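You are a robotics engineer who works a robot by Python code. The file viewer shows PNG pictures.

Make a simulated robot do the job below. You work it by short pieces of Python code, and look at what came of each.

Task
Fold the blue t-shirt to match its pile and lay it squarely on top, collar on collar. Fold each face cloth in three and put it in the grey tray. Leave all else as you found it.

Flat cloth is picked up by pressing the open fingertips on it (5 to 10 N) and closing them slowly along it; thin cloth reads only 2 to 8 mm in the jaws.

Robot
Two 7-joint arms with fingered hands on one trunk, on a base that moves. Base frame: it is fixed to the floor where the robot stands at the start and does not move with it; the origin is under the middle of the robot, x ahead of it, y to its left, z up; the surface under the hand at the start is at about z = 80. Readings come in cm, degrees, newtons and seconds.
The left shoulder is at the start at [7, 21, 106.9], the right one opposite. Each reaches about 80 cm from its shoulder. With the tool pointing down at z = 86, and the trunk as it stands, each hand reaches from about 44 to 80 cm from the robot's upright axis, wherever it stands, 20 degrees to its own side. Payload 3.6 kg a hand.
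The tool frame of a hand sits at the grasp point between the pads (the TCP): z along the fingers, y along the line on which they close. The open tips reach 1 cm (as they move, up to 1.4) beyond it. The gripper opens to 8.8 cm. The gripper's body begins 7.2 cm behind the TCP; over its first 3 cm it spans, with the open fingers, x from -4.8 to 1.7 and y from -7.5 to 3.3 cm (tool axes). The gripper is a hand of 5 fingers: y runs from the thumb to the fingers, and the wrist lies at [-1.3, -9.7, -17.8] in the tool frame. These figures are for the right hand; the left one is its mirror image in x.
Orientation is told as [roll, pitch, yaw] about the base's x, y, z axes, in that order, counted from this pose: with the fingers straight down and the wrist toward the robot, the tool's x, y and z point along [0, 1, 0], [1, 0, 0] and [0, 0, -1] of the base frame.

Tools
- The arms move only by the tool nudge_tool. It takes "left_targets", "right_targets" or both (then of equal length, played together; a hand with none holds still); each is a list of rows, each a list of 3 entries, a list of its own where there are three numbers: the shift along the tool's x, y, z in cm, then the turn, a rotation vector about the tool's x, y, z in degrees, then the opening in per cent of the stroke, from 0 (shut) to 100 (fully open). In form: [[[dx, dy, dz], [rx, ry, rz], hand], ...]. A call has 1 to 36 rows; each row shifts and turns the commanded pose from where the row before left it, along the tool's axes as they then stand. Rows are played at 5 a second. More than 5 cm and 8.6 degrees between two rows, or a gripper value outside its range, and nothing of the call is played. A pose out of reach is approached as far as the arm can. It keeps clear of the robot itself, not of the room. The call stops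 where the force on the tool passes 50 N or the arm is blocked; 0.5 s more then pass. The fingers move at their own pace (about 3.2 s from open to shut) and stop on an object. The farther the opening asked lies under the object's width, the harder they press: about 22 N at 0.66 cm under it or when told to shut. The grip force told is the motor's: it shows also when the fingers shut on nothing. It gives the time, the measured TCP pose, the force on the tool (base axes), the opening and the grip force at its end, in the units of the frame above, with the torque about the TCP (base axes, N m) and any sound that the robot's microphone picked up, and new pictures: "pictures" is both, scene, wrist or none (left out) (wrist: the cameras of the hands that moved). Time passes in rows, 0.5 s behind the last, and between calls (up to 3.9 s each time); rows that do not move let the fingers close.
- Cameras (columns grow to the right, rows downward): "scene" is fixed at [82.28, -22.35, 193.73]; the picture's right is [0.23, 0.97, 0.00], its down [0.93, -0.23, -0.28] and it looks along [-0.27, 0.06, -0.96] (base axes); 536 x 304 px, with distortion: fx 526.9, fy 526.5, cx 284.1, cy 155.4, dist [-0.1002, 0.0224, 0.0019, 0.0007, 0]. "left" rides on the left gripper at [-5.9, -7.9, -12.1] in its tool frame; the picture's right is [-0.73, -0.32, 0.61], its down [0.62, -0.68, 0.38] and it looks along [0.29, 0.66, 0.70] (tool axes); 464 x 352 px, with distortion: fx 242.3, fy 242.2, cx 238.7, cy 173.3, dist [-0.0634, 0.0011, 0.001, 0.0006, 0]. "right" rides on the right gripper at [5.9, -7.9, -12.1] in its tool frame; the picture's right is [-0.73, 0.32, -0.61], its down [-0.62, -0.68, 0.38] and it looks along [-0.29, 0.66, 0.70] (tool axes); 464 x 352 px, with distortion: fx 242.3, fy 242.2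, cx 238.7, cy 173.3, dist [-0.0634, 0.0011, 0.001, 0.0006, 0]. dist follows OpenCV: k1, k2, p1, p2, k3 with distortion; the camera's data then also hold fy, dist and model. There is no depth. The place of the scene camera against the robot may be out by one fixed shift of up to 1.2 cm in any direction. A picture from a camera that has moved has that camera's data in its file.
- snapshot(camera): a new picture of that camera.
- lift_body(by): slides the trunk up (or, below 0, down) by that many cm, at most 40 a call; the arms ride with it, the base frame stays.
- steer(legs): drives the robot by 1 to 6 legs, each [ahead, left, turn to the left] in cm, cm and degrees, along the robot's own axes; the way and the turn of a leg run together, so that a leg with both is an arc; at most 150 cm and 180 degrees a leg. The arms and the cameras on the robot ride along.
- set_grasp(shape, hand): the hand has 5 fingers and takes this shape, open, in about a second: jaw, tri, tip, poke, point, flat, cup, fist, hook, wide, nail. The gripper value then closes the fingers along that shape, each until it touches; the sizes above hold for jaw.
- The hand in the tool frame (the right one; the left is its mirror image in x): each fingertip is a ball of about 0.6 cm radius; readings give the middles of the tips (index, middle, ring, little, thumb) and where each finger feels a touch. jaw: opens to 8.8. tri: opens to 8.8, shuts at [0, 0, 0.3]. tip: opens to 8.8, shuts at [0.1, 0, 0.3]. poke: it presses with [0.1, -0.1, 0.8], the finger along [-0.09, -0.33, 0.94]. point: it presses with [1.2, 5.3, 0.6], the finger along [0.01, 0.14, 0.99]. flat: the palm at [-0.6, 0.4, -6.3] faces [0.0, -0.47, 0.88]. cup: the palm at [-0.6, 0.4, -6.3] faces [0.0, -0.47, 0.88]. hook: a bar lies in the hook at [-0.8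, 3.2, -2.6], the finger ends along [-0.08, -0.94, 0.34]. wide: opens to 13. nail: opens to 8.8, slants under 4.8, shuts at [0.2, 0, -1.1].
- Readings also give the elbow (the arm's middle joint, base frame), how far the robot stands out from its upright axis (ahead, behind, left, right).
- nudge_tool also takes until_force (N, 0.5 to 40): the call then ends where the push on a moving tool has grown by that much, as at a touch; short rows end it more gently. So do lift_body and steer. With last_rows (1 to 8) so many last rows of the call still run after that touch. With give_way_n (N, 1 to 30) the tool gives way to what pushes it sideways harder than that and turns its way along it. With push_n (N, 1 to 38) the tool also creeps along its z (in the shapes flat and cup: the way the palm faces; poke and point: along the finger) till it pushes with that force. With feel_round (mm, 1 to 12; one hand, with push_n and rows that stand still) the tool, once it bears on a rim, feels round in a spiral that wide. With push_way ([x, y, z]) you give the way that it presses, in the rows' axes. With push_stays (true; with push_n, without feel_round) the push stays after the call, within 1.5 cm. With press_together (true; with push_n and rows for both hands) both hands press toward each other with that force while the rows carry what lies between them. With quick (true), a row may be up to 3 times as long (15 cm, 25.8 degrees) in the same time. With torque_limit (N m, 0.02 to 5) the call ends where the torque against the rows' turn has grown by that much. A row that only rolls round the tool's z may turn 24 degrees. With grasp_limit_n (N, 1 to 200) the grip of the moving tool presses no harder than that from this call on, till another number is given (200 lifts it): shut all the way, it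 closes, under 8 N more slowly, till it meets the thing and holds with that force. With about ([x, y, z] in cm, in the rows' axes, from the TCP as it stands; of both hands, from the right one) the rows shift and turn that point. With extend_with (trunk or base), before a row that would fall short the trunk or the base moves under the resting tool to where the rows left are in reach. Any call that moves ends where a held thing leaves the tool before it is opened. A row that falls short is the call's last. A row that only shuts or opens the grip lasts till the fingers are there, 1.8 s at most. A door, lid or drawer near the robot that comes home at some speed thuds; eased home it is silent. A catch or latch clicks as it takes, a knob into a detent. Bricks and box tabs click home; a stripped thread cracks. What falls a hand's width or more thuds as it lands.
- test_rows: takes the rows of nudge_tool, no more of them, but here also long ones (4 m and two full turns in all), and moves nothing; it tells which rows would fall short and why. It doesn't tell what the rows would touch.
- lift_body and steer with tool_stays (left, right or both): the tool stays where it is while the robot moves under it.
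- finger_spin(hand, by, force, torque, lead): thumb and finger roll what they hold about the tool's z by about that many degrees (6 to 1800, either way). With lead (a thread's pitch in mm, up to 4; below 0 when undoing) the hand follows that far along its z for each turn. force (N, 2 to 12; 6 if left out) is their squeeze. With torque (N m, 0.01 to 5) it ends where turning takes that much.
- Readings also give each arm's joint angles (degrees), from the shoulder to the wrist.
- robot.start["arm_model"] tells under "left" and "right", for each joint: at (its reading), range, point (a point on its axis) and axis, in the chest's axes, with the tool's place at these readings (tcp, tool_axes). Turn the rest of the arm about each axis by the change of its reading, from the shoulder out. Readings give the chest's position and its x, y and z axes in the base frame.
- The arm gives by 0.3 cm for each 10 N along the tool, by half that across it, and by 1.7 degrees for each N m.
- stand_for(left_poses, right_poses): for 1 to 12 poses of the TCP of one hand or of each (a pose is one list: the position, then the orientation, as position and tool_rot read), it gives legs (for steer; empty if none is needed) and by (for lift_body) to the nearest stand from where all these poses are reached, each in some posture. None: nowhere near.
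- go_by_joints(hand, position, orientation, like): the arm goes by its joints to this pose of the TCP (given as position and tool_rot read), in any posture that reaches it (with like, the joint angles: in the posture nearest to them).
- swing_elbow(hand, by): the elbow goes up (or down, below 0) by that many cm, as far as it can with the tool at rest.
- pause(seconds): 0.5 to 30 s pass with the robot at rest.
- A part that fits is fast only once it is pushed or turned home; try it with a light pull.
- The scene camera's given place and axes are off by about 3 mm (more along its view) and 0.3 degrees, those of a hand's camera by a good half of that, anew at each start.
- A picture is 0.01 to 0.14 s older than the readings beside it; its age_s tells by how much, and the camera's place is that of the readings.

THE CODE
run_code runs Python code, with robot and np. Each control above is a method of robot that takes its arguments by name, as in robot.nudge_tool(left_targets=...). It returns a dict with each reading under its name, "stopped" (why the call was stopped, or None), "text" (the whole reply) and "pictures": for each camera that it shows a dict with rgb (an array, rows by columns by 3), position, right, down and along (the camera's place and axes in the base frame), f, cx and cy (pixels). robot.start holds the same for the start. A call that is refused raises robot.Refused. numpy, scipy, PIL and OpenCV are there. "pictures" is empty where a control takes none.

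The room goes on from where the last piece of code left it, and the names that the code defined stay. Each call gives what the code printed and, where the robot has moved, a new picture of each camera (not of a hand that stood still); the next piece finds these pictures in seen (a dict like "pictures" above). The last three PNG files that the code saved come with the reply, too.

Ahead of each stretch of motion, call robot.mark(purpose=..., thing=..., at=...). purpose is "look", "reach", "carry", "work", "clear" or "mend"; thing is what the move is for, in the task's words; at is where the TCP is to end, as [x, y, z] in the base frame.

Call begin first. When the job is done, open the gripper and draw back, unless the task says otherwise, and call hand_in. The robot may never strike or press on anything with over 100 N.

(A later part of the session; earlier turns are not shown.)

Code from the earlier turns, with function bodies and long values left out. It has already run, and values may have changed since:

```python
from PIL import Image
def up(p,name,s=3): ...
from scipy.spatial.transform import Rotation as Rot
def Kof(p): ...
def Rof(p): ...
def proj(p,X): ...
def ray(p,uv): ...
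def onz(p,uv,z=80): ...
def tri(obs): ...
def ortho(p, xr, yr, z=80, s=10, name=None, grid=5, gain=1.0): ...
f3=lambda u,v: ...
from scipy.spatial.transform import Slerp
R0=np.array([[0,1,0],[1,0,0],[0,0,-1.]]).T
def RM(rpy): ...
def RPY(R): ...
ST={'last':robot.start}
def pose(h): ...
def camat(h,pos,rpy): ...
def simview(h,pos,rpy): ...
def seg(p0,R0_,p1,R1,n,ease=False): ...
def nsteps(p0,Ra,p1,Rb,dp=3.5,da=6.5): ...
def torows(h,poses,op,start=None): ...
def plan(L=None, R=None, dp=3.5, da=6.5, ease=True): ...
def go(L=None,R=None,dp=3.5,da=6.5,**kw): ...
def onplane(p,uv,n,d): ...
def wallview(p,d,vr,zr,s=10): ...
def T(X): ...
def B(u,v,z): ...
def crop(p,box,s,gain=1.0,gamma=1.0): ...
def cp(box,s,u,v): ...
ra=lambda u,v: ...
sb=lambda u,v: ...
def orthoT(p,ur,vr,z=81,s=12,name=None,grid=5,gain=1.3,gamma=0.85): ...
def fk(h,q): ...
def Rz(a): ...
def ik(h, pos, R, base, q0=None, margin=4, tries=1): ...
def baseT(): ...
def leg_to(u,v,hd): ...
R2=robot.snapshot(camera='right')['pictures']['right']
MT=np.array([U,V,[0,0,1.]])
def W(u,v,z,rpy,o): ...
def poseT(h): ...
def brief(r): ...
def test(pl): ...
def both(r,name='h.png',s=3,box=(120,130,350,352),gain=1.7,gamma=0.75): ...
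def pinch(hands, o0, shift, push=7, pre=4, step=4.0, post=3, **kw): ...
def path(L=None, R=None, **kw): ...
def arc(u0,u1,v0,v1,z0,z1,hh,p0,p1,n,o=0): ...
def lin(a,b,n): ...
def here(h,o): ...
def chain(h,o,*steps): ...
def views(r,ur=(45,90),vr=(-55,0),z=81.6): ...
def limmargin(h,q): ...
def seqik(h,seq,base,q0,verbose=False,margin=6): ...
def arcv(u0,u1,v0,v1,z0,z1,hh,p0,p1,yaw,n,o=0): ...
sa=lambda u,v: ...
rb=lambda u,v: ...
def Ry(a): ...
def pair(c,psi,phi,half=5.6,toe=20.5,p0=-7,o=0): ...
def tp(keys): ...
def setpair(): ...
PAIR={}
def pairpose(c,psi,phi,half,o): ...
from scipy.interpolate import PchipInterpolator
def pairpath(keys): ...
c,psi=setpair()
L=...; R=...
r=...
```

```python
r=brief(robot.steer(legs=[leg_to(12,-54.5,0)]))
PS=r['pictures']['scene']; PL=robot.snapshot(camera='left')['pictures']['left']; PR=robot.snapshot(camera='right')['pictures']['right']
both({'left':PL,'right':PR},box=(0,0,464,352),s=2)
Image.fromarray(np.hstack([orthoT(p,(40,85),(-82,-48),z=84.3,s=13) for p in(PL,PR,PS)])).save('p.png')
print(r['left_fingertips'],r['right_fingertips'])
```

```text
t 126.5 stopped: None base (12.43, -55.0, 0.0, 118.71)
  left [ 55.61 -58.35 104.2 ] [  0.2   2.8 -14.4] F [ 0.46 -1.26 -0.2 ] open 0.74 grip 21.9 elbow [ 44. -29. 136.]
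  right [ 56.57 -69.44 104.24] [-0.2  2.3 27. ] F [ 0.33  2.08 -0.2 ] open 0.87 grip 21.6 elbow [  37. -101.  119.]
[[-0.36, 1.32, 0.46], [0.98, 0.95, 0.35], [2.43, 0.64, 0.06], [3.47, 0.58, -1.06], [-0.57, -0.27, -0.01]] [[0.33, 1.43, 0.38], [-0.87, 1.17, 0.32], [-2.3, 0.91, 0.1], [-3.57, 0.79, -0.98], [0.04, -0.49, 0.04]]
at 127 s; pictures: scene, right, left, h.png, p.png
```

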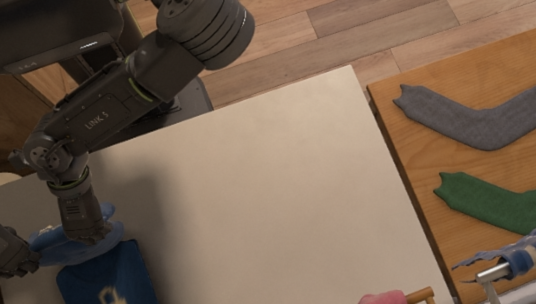

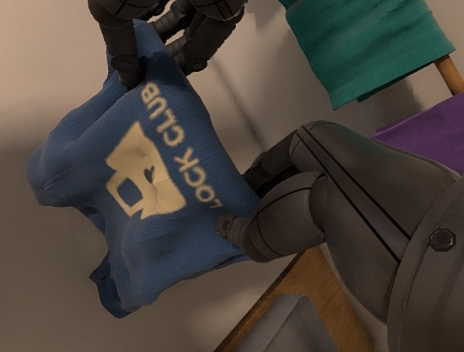

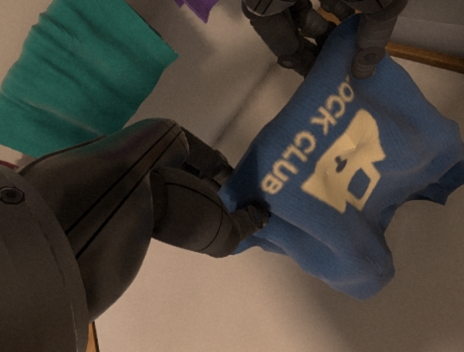

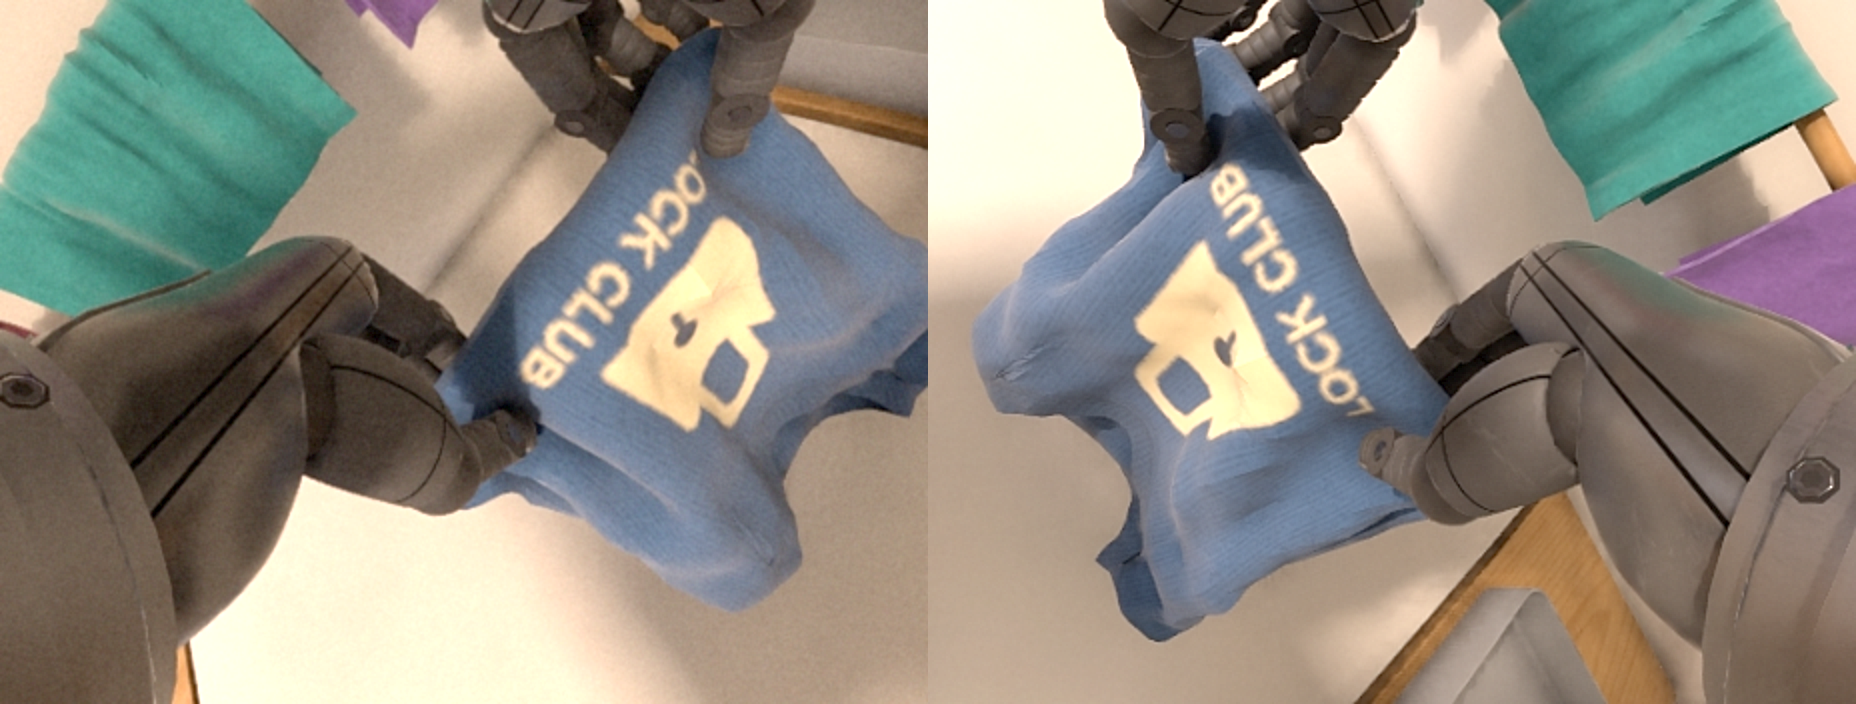

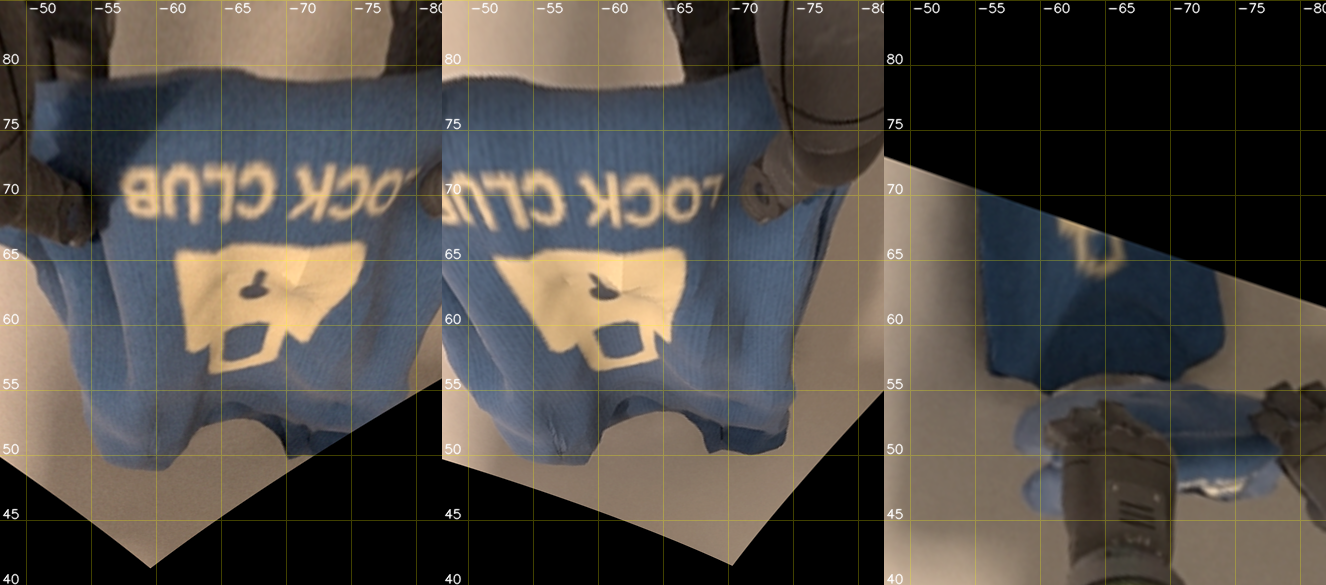

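```python
c,psi=setpair(); hf=PAIR['half']; print(c,psi,hf)
ax=np.array([np.cos(np.radians(6.2)),np.sin(np.radians(6.2))]); E=np.array([71.1,-63.55])
q=lambda s:tuple(E-s*ax)
L,R=pairpath([(*c,psi,0,hf,0,0),(*q(16.3),100.6,3.8,-3,hf,0,5),(*q(12.5),97.6,3.8,-3,hf,0,5),(*q(7.3),93.4,3.8,0,hf,0,6),(*q(2.6),89.2,3.8,3,hf,0,6),(*q(0),86.4,3.8,5,hf,0,6)])
if test(path(L,R)):
    r=brief(robot.nudge_tool(**path(L,R),until_force=8,pictures='both')); both(r,box=(0,0,464,352),s=2)
    P=r['pictures']; Image.fromarray(np.hstack([orthoT(P[k],(45,85),(-82,-48),z=86,s=13) for k in('left','right','scene')])).save('p.png')
```

```text
[ 56.09  -63.895 104.22 ] 4.9474457840964305 5.565736698766838
every row is in reach
left fingertips at the last pose, as now bent (base frame): [[77.9, -50.3, 85.8], [77.7, -48.9, 85.9], [77.7, -47.4, 86.2], [78.0, -46.4, 87.3], [76.3, -50.3, 86.4]]
right fingertips at the last pose, as now bent (base frame): [[79.7, -59.8, 85.8], [80.2, -60.9, 85.9], [80.7, -62.3, 86.1], [81.4, -63.4, 87.1], [78.3, -61.0, 86.3]]
t 141.8 stopped: None base (12.43, -55.0, 0.0, 118.7)
  left [ 70.83 -57.88  86.36] [ -1.7   7.4 -15.9] F [ 0.09 -1.02  0.3 ] open 0.74 grip 21.8 elbow [ 50. -31. 118.]
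  right [ 71.54 -68.98  86.36] [ 1.6  6.9 26.2] F [-0.49  1.97  0.6 ] open 0.87 grip 21.1 elbow [ 44. -93. 111.]
   left joints allow a turn about the tool's z of: [80.0, -70.0] | right joints allow a turn about the tool's z of: [70.0, -70.0]
at 142 s; pictures: scene, right, left, h.png, p.png
```

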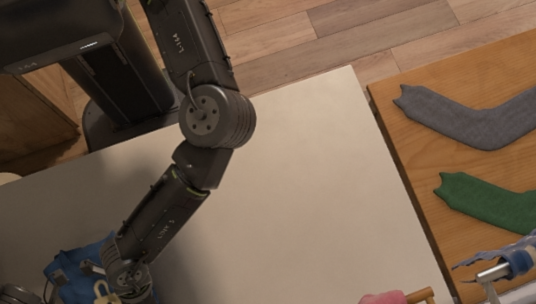

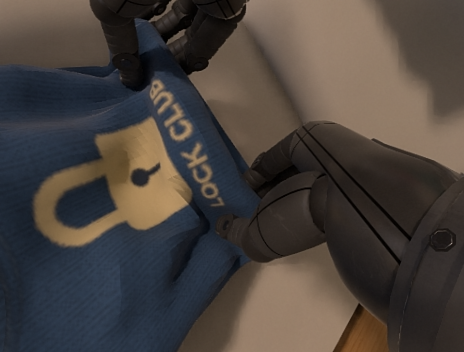

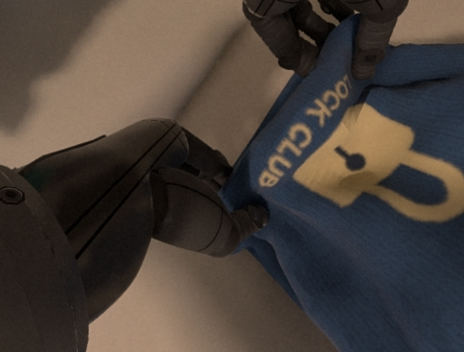

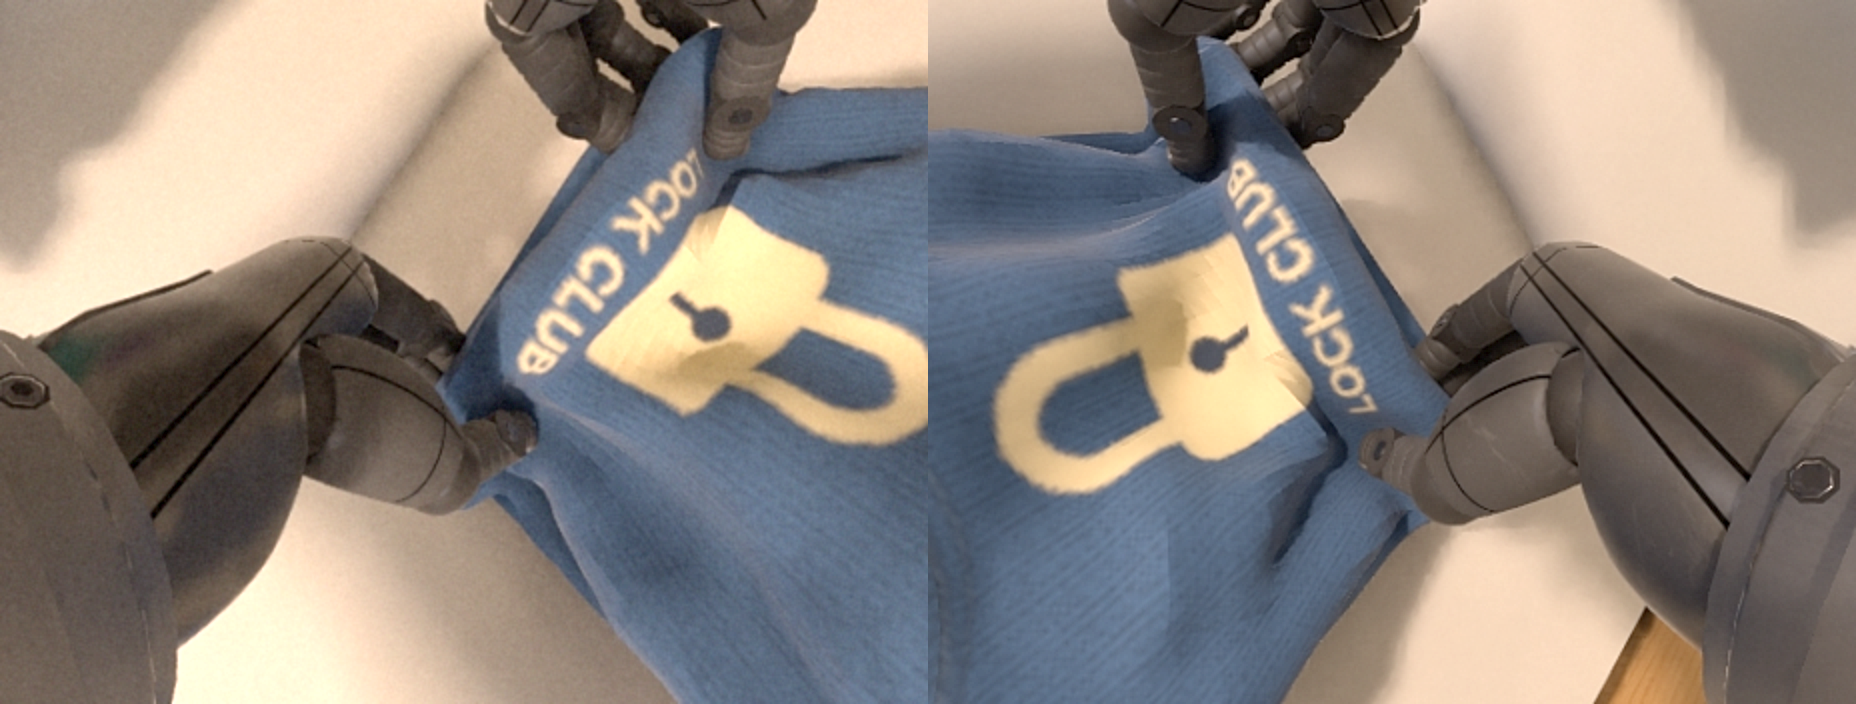

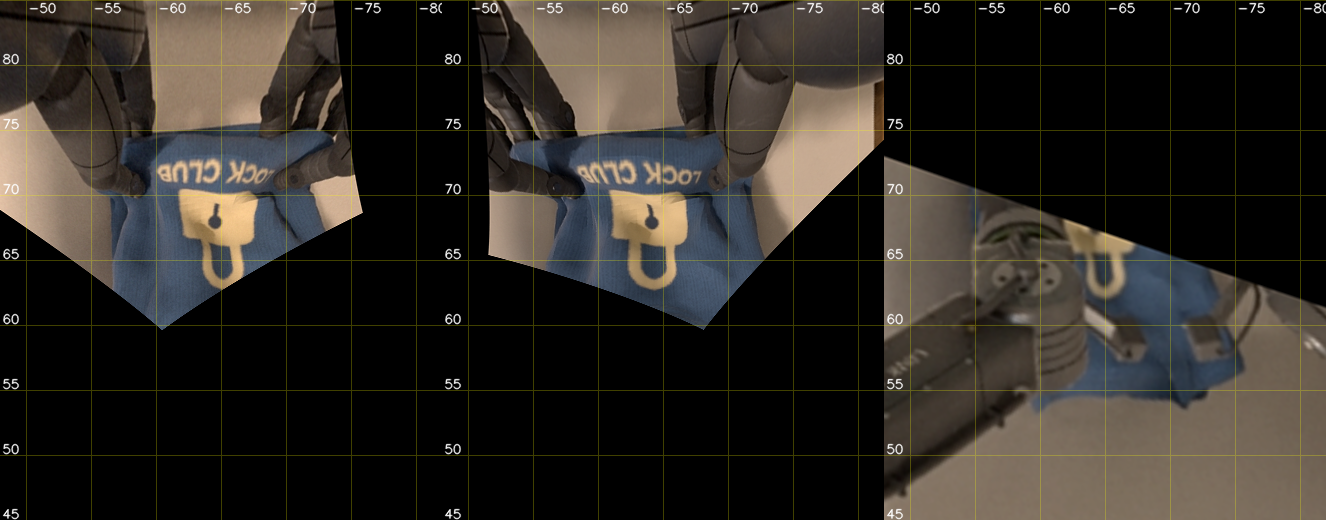

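```python
c,psi=setpair(); hf=PAIR['half']; E=np.array([72.1,-63.2])
L,R=pairpath([(*c,psi,0,hf,0,0),(*q(0),86.2,psi,0,hf,0,3)])
r=brief(robot.nudge_tool(**path(L,R),until_force=8))
robot.mark(purpose='clear',thing='folded blue t-shirt',at=list(B(72,-70,97)))
c,psi=setpair()
L,R=pairpath([(*c,psi,0,hf,0,0),(*q(-0.5),86.3,psi,-2,hf,22,2),(*q(-2.0),86.5,psi,-5,hf,55,5),(*q(-3.2),87.2,psi,-7,hf+.3,62,3),(*q(-2.5),91.5,psi,-7,hf+2,62,4),(*q(8),100,psi,-7,hf+7,62,6)])
if test(path(L,R)):
    r=brief(robot.nudge_tool(**path(L,R),pictures='both')); both(r,box=(0,0,464,352),s=2)
    P=r['pictures']; Image.fromarray(np.hstack([orthoT(P[k],(45,85),(-82,-48),z=86.5,s=13) for k in('left','right','scene')])).save('p.png')
```

```text
t 143.5 stopped: None base (12.43, -55.0, 0.0, 118.7)
  left [ 71.74 -57.68  86.14] [ -1.7   7.5 -15.9] F [-0.2  -1.79  0.6 ] open 0.74 grip 22.0 elbow [ 50. -32. 117.]
  right [ 72.47 -68.78  86.19] [ 1.6  6.8 26.2] F [-1.08  2.03  0.5 ] open 0.87 grip 21.8 elbow [ 44. -92. 111.]
   left joints allow a turn about the tool's z of: [70.0, -70.0] | right joints allow a turn about the tool's z of: [70.0, -70.0]
every row is in reach
left fingertips at the last pose, as now bent (base frame): [[69.8, -44.9, 99.6], [69.6, -43.4, 99.8], [69.6, -42.0, 100.1], [69.7, -40.9, 101.2], [68.2, -44.8, 100.1]]
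right fingertips at the last pose, as now bent (base frame): [[74.0, -68.0, 99.8], [74.5, -69.1, 99.8], [75.0, -70.5, 100.0], [75.6, -71.6, 101.1], [72.6, -69.3, 100.0]]
t 148.2 stopped: None base (12.43, -55.0, 0.0, 118.72)
  left [ 63.32 -51.54 100.1 ] [  0.8   1.1 -15.7] F [ 0.14  0.39 -0.1 ] open 5.47 grip 0.0 elbow [ 46. -22. 128.]
  right [ 64.92 -76.57 100.13] [-0.9  0.5 25.8] F [-0.04  0.51 -0.2 ] open 5.57 grip 0.1 elbow [  36. -102.  118.]
   left joints allow a turn about the tool's z of: [120.0, -100.0] | right joints allow a turn about the tool's z of: [110.0, -90.0]
at 148 s; pictures: scene, right, left, h.png, p.png
```

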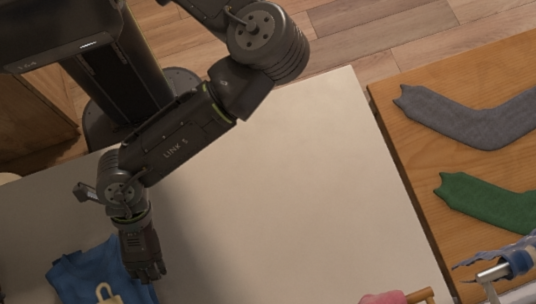

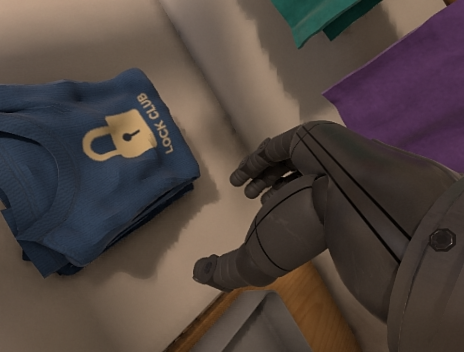

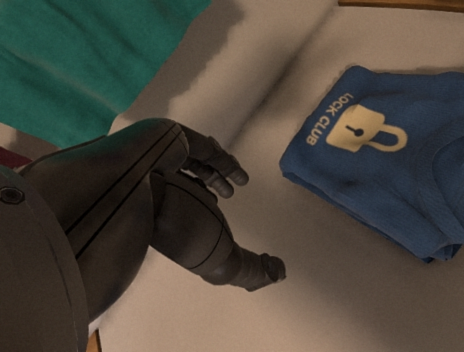

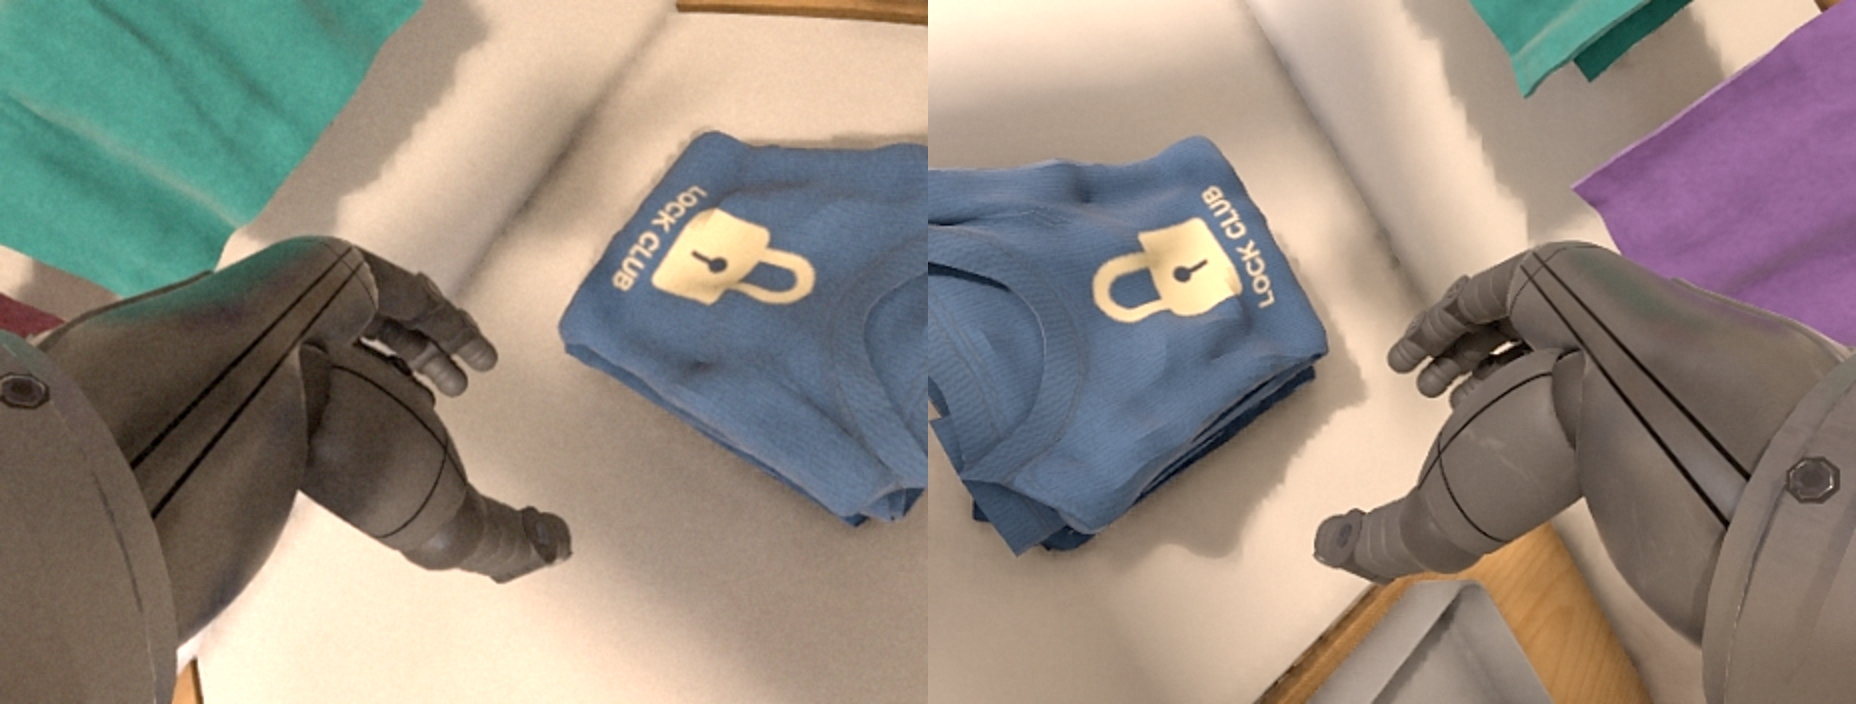

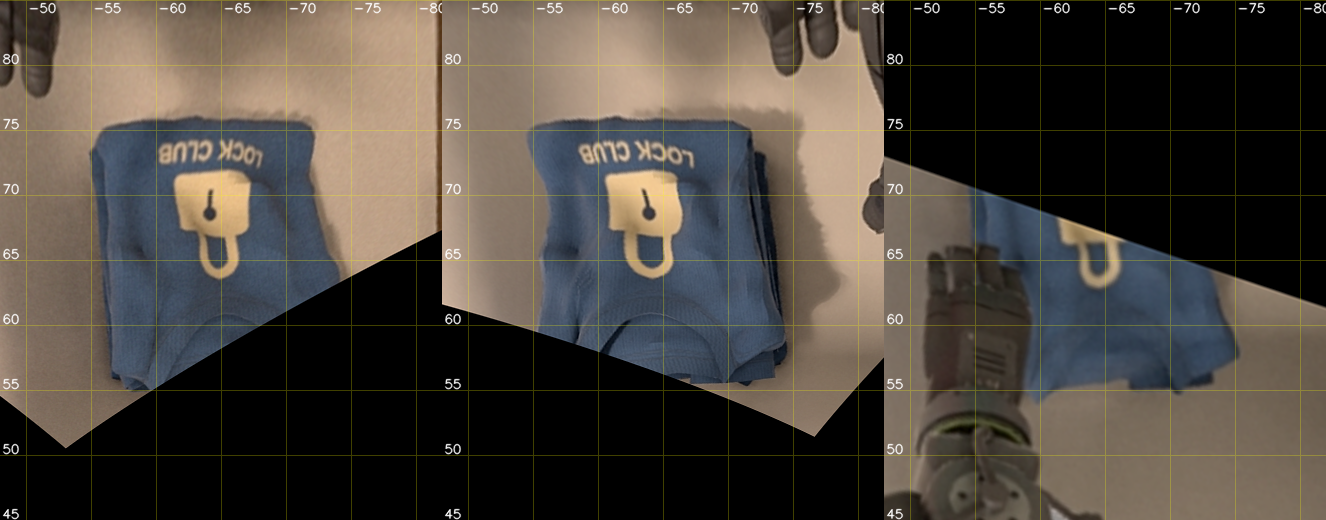

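```python
PLs,PRs=r['pictures']['left'],r['pictures']['right']
def railR(h,beta=30,rho=55):
    s=1 if h=='left' else -1
    return Rot.from_euler('x',s*rho,degrees=True).as_matrix()@Ry(-90-beta)@R0
def ikT(h,p,R,base,q0): return ik(h,p,R,base,q0=q0,margin=6)
for zc in (118.7,112,106):
    base=(12.4,-55,0,zc)
    for h,p in(('left',(82,-45,107)),('right',(83.3,-62.5,105.7))):
        for beta,rho in((30,55),(20,50)):
            p0,r0=poseT(h); q=ST['last'][h+'_joint angles']; es=[]
            for pp,RR in seg(p0,RM(r0),np.array(p),railR(h,beta,rho),5):
                e,q,el=ikT(h,pp,RR,base,q); es.append(float(e))
            print(zc,h,beta,rho,es,q,el)
```

```text
118.7 left 30 55 [0.0, 0.0, 0.0, 0.0, 0.0] [  82.   25. -124.   52. -105.  -75.  139.] [ 47. -23. 113.]
118.7 left 20 50 [0.0, 0.0, 0.0, 0.0, 0.0] [  89.   25. -134.   65.  -84.  -74.  128.] [ 48. -23. 116.]
118.7 right 30 55 [0.0, 0.0, 0.0, 0.0, 0.0] [ 51.  13. -35.  42. -15.  61. -12.] [ 44. -81. 102.]
118.7 right 20 50 [0.0, 0.0, 0.0, 0.0, 0.0] [ 41.  10. -22.  57. -25.  45.  -7.] [ 41. -80.  98.]
112 left 30 55 [0.0, 0.0, 0.0, 0.0, 0.0] [  93.   29. -129.   62. -100.  -71.  138.] [ 47. -21. 112.]
112 left 20 50 [0.0, 0.0, 0.0, 0.0, 0.0] [  95.   31. -128.   74.  -86.  -66.  127.] [ 47. -20. 113.]
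112 right 30 55 [0.0, 0.0, 0.0, 0.0, 0.0] [ 54.  20. -41.  55.  -8.  50.  -9.] [ 44. -85.  97.]
112 right 20 50 [0.0, 0.0, 0.0, 0.0, 0.0] [ 45.  15. -28.  67. -20.  34.  -2.] [ 42. -83.  93.]
106 left 30 55 [0.0, 0.0, 0.0, 0.0, 0.0] [  98.   33. -123.   67. -103.  -63.  140.] [ 46. -19. 108.]
106 left 20 50 [0.0, 0.0, 0.0, 0.0, 0.0] [  99.   36. -120.   78.  -89.  -56.  128.] [ 45. -18. 109.]
106 right 30 55 [0.0, 0.0, 0.0, 0.0, 0.0] [ 61.  25. -48.  61.   1.  43.  -8.] [ 45. -87.  94.]
106 right 20 50 [0.0, 0.0, 0.0, 0.0, 0.0] [ 51.  20. -34.  73. -13.  26.  -1.] [ 43. -85.  90.]
at 148 s; pictures: none, as the robot has not moved
```

```python
def pathR(L=None,R=None):
    # lists of (pos in table axes, rotation matrix in table axes, opening)
    a={}
    for h,w in(('left',L),('right',R)):
        if w: a[h+'_targets']=torows(h,[(B(*x[0]),MT.T@x[1]) for x in w],[float(x[2]) for x in w])
    return a
def hereR(h): p,R=pose(h); return T(p),MT@R
def chainR(h,o,*steps):
    # steps: (pos,R,opening,rows); positions run smoothly through them
    p,R=hereR(h); t=np.r_[0,np.cumsum([s[3] for s in steps])]
    P=np.array([p]+[s[0] for s in steps],float); f=PchipInterpolator(t,P); sl=Slerp(t,Rot.from_matrix([R]+[s[1] for s in steps])); os_=[o]+[s[2] for s in steps]
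    return [(f(i),sl(i).as_matrix(),np.interp(i,t,os_)) for i in range(1,t[-1]+1)]
RLr,RRr=railR('left',28,55),railR('right',28,55)
L=chainR('left',62,((66,-46,107),Rot.from_euler('x',25,degrees=True).as_matrix()@Ry(-60)@R0,70,10),((74.5,-44.5,107),RLr,70,10))
R=chainR('right',62,((67,-69,106),Rot.from_euler('x',-25,degrees=True).as_matrix()@Ry(-60)@R0,70,10),((76,-63.5,106),RRr,70,10))
robot.mark(purpose='reach',thing='green face cloth',at=list(B(83,-62.5,105.7)))
if test(pathR(L,R)):
    r=brief(robot.nudge_tool(**pathR(L,R),pictures='both')); print(r['left_joint angles'],r['right_joint angles'])
    both(r,box=(0,0,464,352),s=2,gain=1.4)
```

```text
left hand would fall short: row 8, 9, 10, 11, 12, 13, 14, 15 (row 8: joint 3, 6 at its end (1 is at the shoulder); short by 0.4 cm and 4.0 degrees; another posture of the arm reaches the last pose; with extend_with the robot looks for a place from which the rows are in reach)
left fingertips at the last pose, as now bent (base frame): [[78.0, -39.0, 108.4], [77.8, -38.1, 109.6], [77.5, -37.2, 110.6], [76.4, -36.3, 111.4], [80.5, -33.5, 105.3]]
right fingertips at the last pose, as now bent (base frame): [[81.1, -52.1, 107.3], [81.2, -52.9, 108.5], [80.9, -53.8, 109.5], [80.1, -54.9, 110.4], [84.7, -56.9, 104.3]]
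at 148 s; pictures: scene
```

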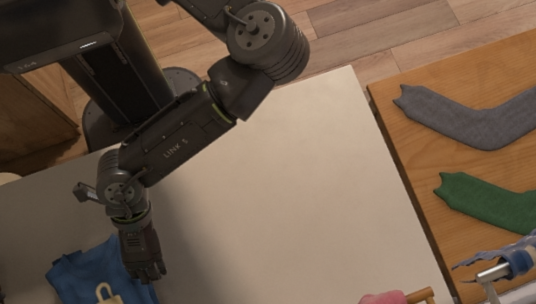

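```python
print(ST['last']['left_joint angles'],ST['last']['right_joint angles'])
def Rx(a): return Rot.from_euler('x',a,degrees=True).as_matrix()
def tq(pl):
    t=robot.test_rows(**pl)['text']; print([x[:170] for x in t.split('\n') if 'fingertips' not in x]); return t.startswith('every row')
for mid,Rm in [((68,-48,106),Rx(45)@Ry(-35)@R0),((68,-48,106),Rz(-35)@Ry(-55)@R0),((70,-47,108),Rz(-30)@Rx(30)@Ry(-55)@R0),((72,-47,110),Rx(25)@Ry(-60)@R0),((68,-50,112),Rz(-45)@Ry(-60)@R0)]:
    tq(pathR(chainR('left',62,(mid,Rm,70,10),((74.5,-44.5,107),RLr,70,12))))
```

```text
[111.0, 28.2, -115.0, 113.4, 63.5, -58.7, 80.3] [84.8, 63.7, -84.8, 113.9, 70.5, -58.9, 28.7]
['left hand would fall short: row 12, 13, 14, 15, 16, 17, 18, 19, 20, 21, 22 (row 12: joint 3, 6 at its end (1 is at the shoulder); short by 0.5 cm and 6.0 degrees; another']
['every row is in reach']
['every row is in reach']
['left hand would fall short: row 10, 11, 12, 13 (row 10: joint 3, 6 at its end (1 is at the shoulder); short by 0.4 cm and 6.0 degrees; another posture of the arm reaches ']
['every row is in reach']
at 148 s; pictures: scene
```

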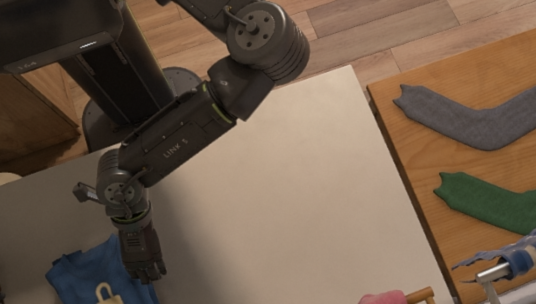

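```python
L=chainR('left',62,((68,-47,106),Rz(-35)@Ry(-55)@R0,70,10),((74.5,-44.5,107),RLr,70,12))
R=chainR('right',62,((68,-69,106),Rz(35)@Ry(-55)@R0,70,10),((76,-63.5,106),RRr,70,12))
if tq(pathR(L,R)):
    r=brief(robot.nudge_tool(**pathR(L,R),pictures='both')); print(r['left_joint angles'],r['right_joint angles'])
    both(r,box=(0,0,464,352),s=2,gain=1.4)
```

```text
['every row is in reach']
t 153.8 stopped: None base (12.43, -55.0, 0.0, 118.7)
  left [ 74.48 -44.37 106.99] [ 108.4  -30.6 -123. ] F [-2.59 -2.53 -2.4 ] open 6.25 grip 0.1 elbow [ 42. -14. 111.]
  right [ 76.11 -63.51 105.87] [-108.2  -30.5  123.1] F [ 2.16 -0.44  0.2 ] open 6.33 grip 0.1 elbow [ 36. -82.  93.]
   left joints allow a turn about the tool's z of: [120.0, -270.0] | right joints allow a turn about the tool's z of: [70.0, -120.0]
[72.7, 44.8, -101.7, 84.3, -118.0, -58.6, 124.8] [27.7, 12.6, -12.0, 78.1, -42.8, 50.5, 7.3]
at 154 s; pictures: scene, right, left, h.png
```

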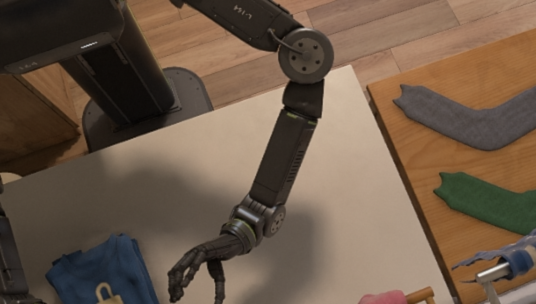

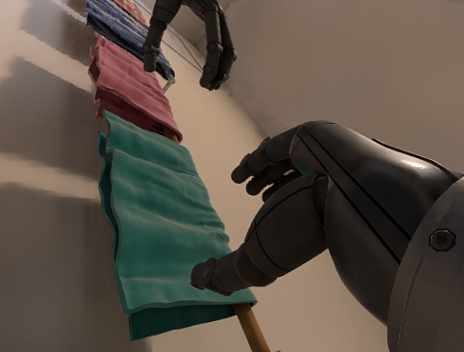

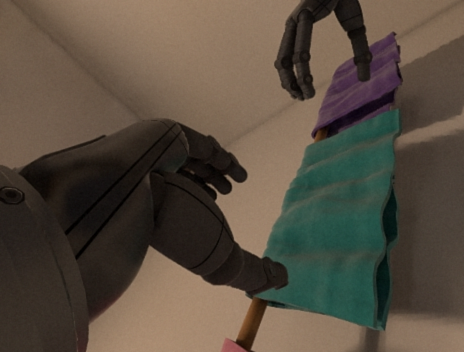

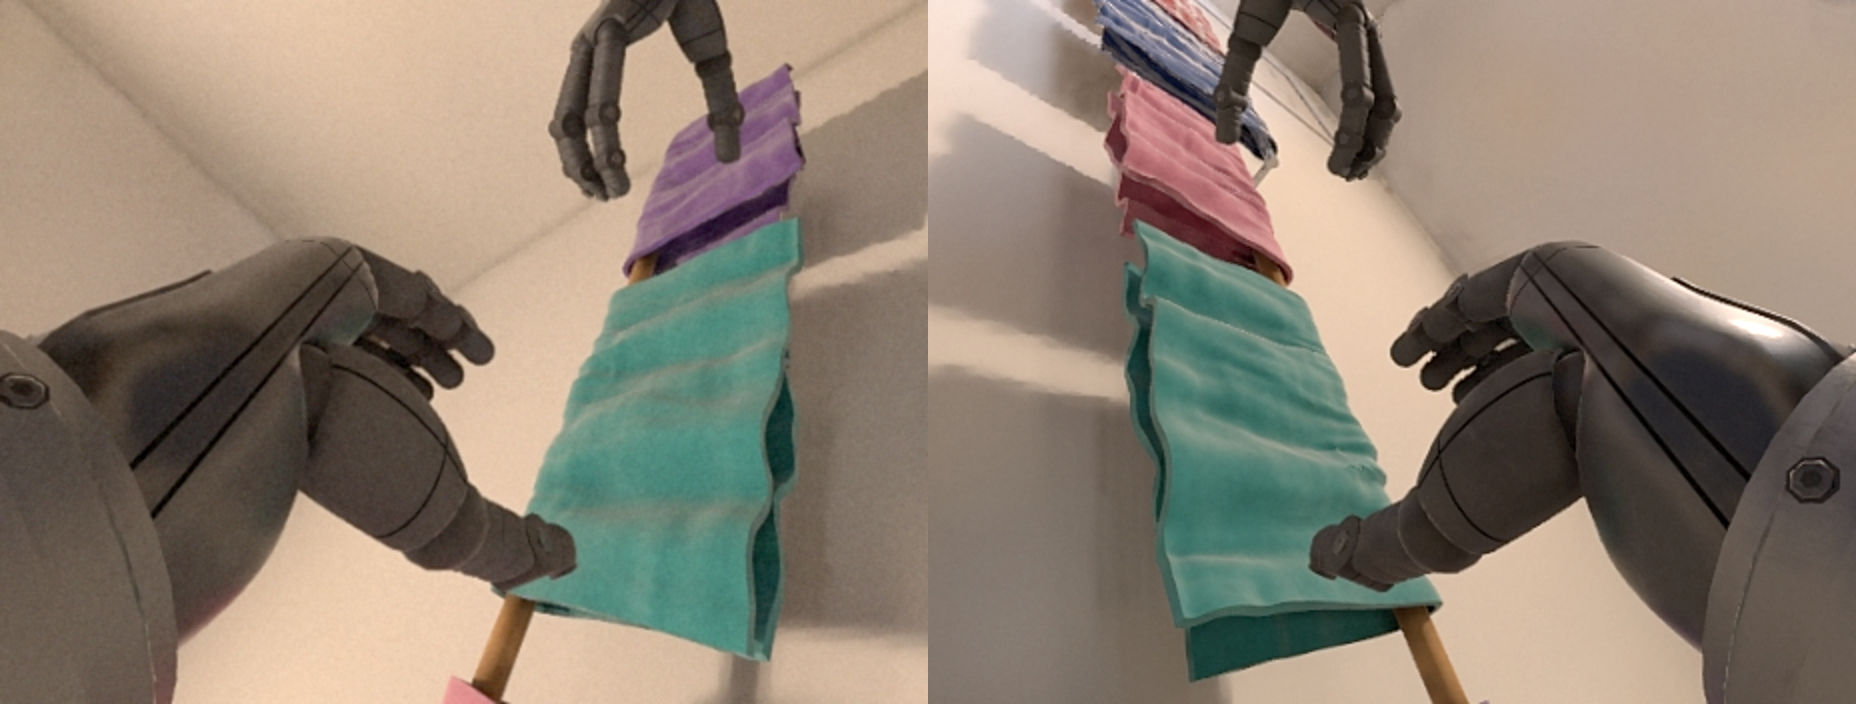

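```python
PL,PR=r['pictures']['left'],r['pictures']['right']
f2=lambda u,v:((u+.5)/2-.5,(v+.5)/2-.5)
for nm,a,b in [('front left',(750,657),(207,222)),('back left',(768,660),(199,262)),('front right',(797,219),(255,627))]:
    X,e=tri([(PL,f2(*a)),(PR,f2(*b))]); print(nm,T(X),e)
X,e=tri([(PR,f2(263,681)),(R2,f3(310,103))]); print('back right',T(X),e)
def edge_on_z(p,pts,zs): 
    return np.array([T(onz(p,[f2(*q)],z))[0] for q,z in zip(pts,zs)])
print(edge_on_z(PL,[(750,657),(749,620),(750,580),(752,540),(762,510),(770,485),(765,450),(772,410),(783,380)],[104.4,104.3,104.2,104.1,104,103.9,103.8,103.7,103.6]))
print(edge_on_z(PR,[(255,627),(248,595),(238,560),(233,530),(239,490),(238,460),(225,420)],[103.1,103.1,103.1,103.2,103.3,103.4,103.5]))
Image.fromarray(np.hstack([crop(PL,(330,230,420,345),7,1.6,0.7),crop(PR,(90,230,180,345),7,1.6,0.7)])).save('a.png')
```

```text
front left [ 83.81 -42.41 103.41] [0.11, 0.11]
back left [ 86.18 -43.14 104.03] [0.15, 0.15]
front right [ 83.33 -65.55 102.53] [0.07, 0.07]
back right [ 87.82 -65.95 105.31] [0.02, 0.02]
[[ 85.98 -43.04 104.4 ]
 [ 85.41 -44.1  104.3 ]
 [ 84.96 -45.35 104.2 ]
 [ 84.59 -46.72 104.1 ]
 [ 84.89 -48.15 104.  ]
 [ 85.12 -49.42 103.9 ]
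 [ 84.29 -50.54 103.8 ]
 [ 84.37 -52.69 103.7 ]
 [ 84.95 -54.91 103.6 ]]
[[ 84.13 -65.27 103.1 ]
 [ 84.21 -64.2  103.1 ]
 [ 84.46 -62.86 103.1 ]
 [ 84.64 -61.63 103.2 ]
 [ 84.03 -60.35 103.3 ]
 [ 83.94 -59.07 103.4 ]
 [ 84.56 -56.62 103.5 ]]
at 154 s; pictures: a.png
```

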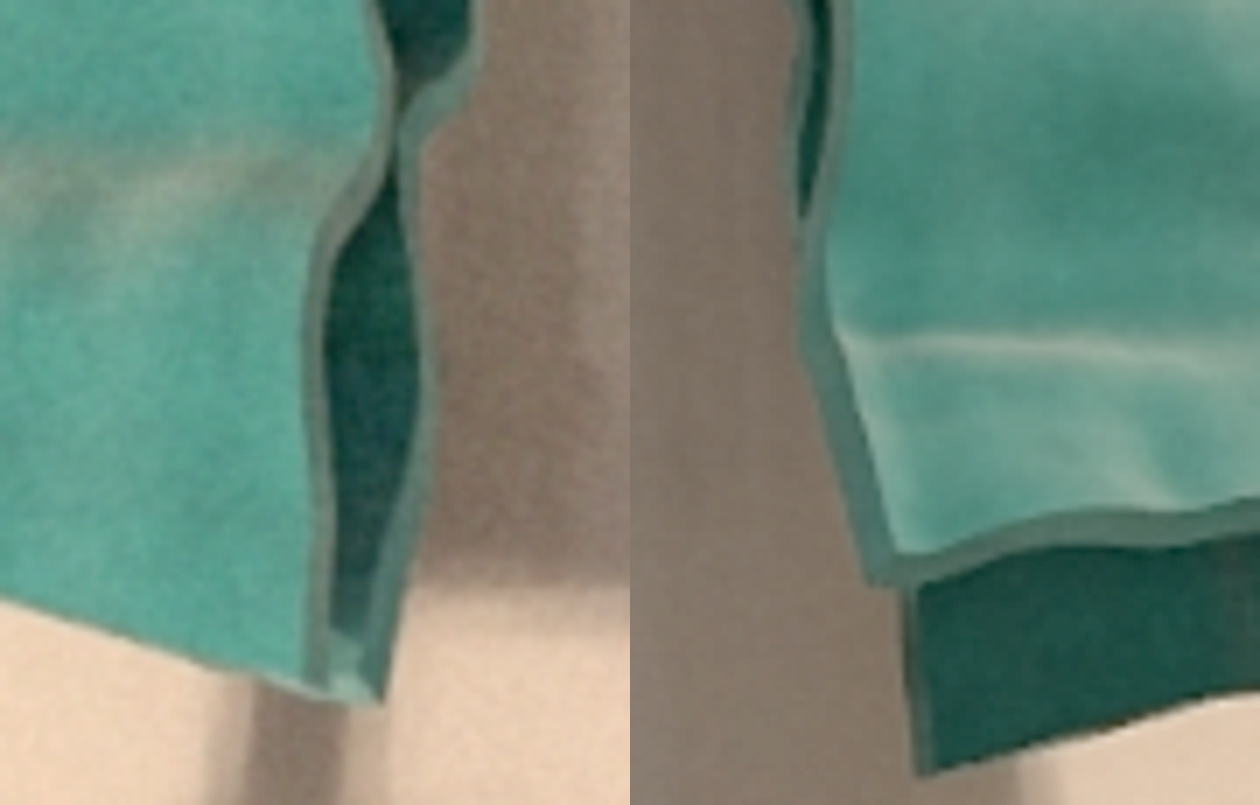

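```python
def railpts(h,corner,depth=1.4,half=3.75,Rr=None):
    s=1 if h=='left' else -1; Rr=railR(h,28,55) if Rr is None else Rr; y=Rr[:,1]; c=np.array(corner,float)
    tips=[c+[-2.2,s*1.9,-1.3],c+[depth,s*1.7,-1.1],c+[depth,-s*2.2,2.1]]
    return [t+half*y for t in tips],Rr
a,_=railpts('left',(83.7,-42.4,103.4),1.3); b,_=railpts('right',(83.5,-65.5,102.6),1.7); print(np.round(a,1),np.round(b,1))
L=chainR('left',70,(a[0],RLr,70,4),(a[1],RLr,70,3),(a[2],RLr,70,5)); R=chainR('right',70,(b[0],RRr,70,4),(b[1],RRr,70,3),(b[2],RRr,70,5))
if tq(pathR(L,R)):
    r=brief(robot.nudge_tool(**pathR(L,R),until_force=8,pictures='both')); both(r,box=(0,0,464,352),s=2,gain=1.4)
```

```text
[[ 79.7 -43.2 104. ]
 [ 83.2 -43.4 104.2]
 [ 83.2 -47.3 107.4]] [[ 79.5 -64.7 103.2]
 [ 83.4 -64.5 103.4]
 [ 83.4 -60.6 106.6]]
['every row is in reach']
t 161.3 stopped: None base (12.43, -55.0, 0.0, 118.7)
  left [ 83.16 -47.35 107.36] [ 108.2  -30.1 -122.9] F [-2.13 -2.88 -1.8 ] open 6.25 grip 0.0 elbow [ 47. -22. 110.]
  right [ 83.37 -60.62 106.65] [-107.9  -30.3  122.7] F [ 2.33 -0.76  0.4 ] open 6.33 grip 0.1 elbow [ 43. -78.  99.]
   left joints allow a turn about the tool's z of: [130.0, -60.0] | right joints allow a turn about the tool's z of: [80.0, -130.0]
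at 161 s; pictures: scene, right, left, h.png
```

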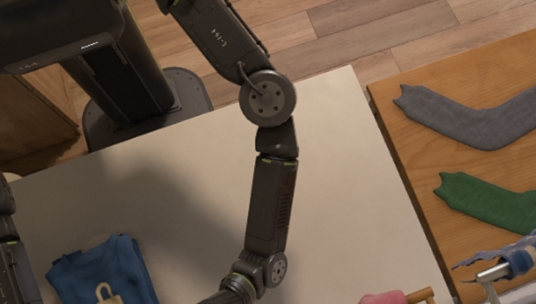

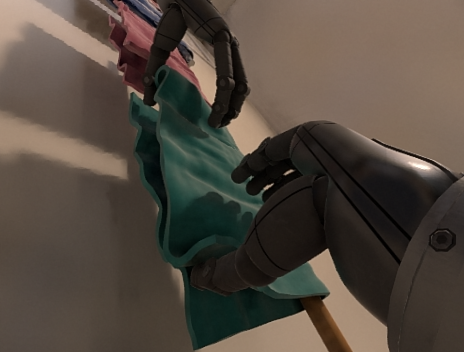

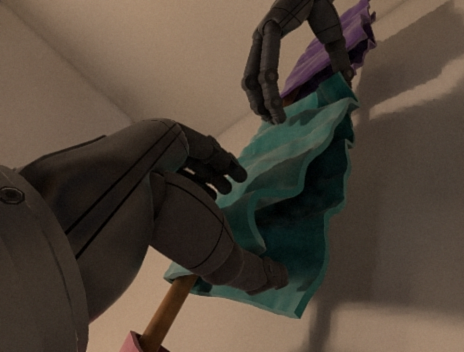

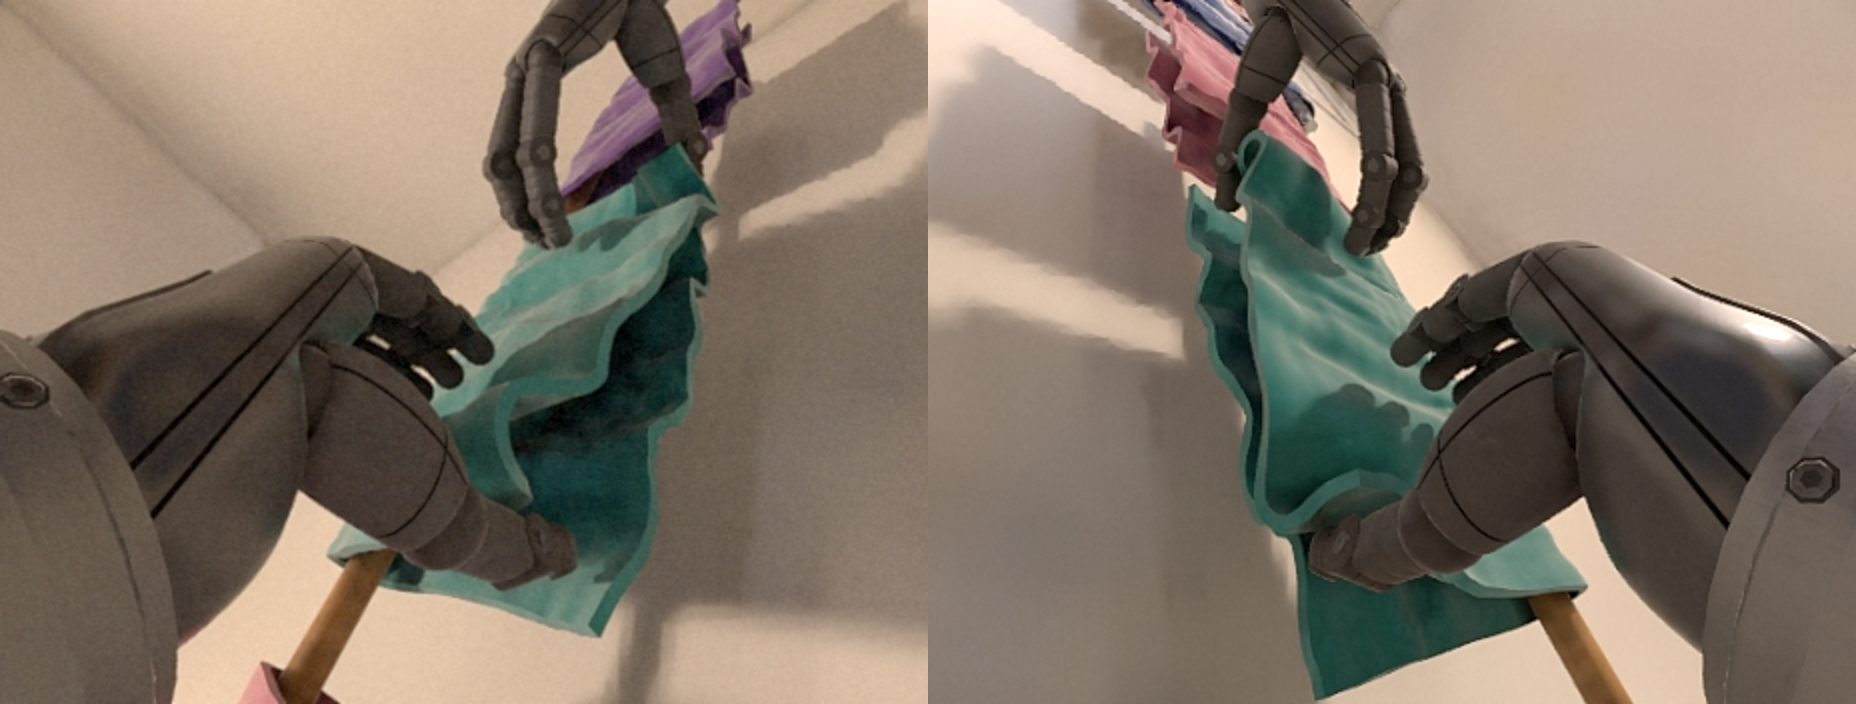

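```python
def railclose(o0=70,k=2.0,back=0.6,n=12):
    W_={}
    for h in('left','right'):
        p,Rr=hereR(h); q_=p-k*Rr[:,1]+[-back,0,0]
        W_[h]=[(p+(q_-p)*i/n,Rr,o0*(1-i/n)) for i in range(1,n+1)]+[(q_,Rr,0)]*2
    return brief(robot.nudge_tool(**pathR(W_['left'],W_['right']),pictures='both'))
r=railclose(); both(r,box=(0,0,464,352),s=2,gain=1.4); print(r['left_fingertips'],r['right_fingertips'])
```

```text
t 164.7 stopped: None base (12.43, -55.0, 0.0, 118.7)
  left [ 83.56 -46.   106.44] [ 108.2  -30.1 -123. ] F [-2.46 -3.15 -2.4 ] open 0.0 grip 21.7 elbow [ 47. -23. 110.]
  right [ 83.75 -62.   105.66] [-107.9  -30.3  122.7] F [ 2.3  -0.15  0.4 ] open 0.86 grip 22.1 elbow [ 43. -78.  99.]
   left joints allow a turn about the tool's z of: [130.0, -50.0] | right joints allow a turn about the tool's z of: [90.0, -130.0]
[[-0.51, 0.28, 0.42], [0.81, 0.2, 0.41], [2.29, -0.1, 0.13], [3.56, 3.3, -1.11], [0.06, -0.75, 0.46]] [[0.47, 0.76, 0.08], [-0.88, 0.1, 0.32], [-2.3, 0.34, 0.01], [-3.58, 0.39, -0.99], [0.11, -0.51, -0.02]]
at 165 s; pictures: scene, right, left, h.png
```

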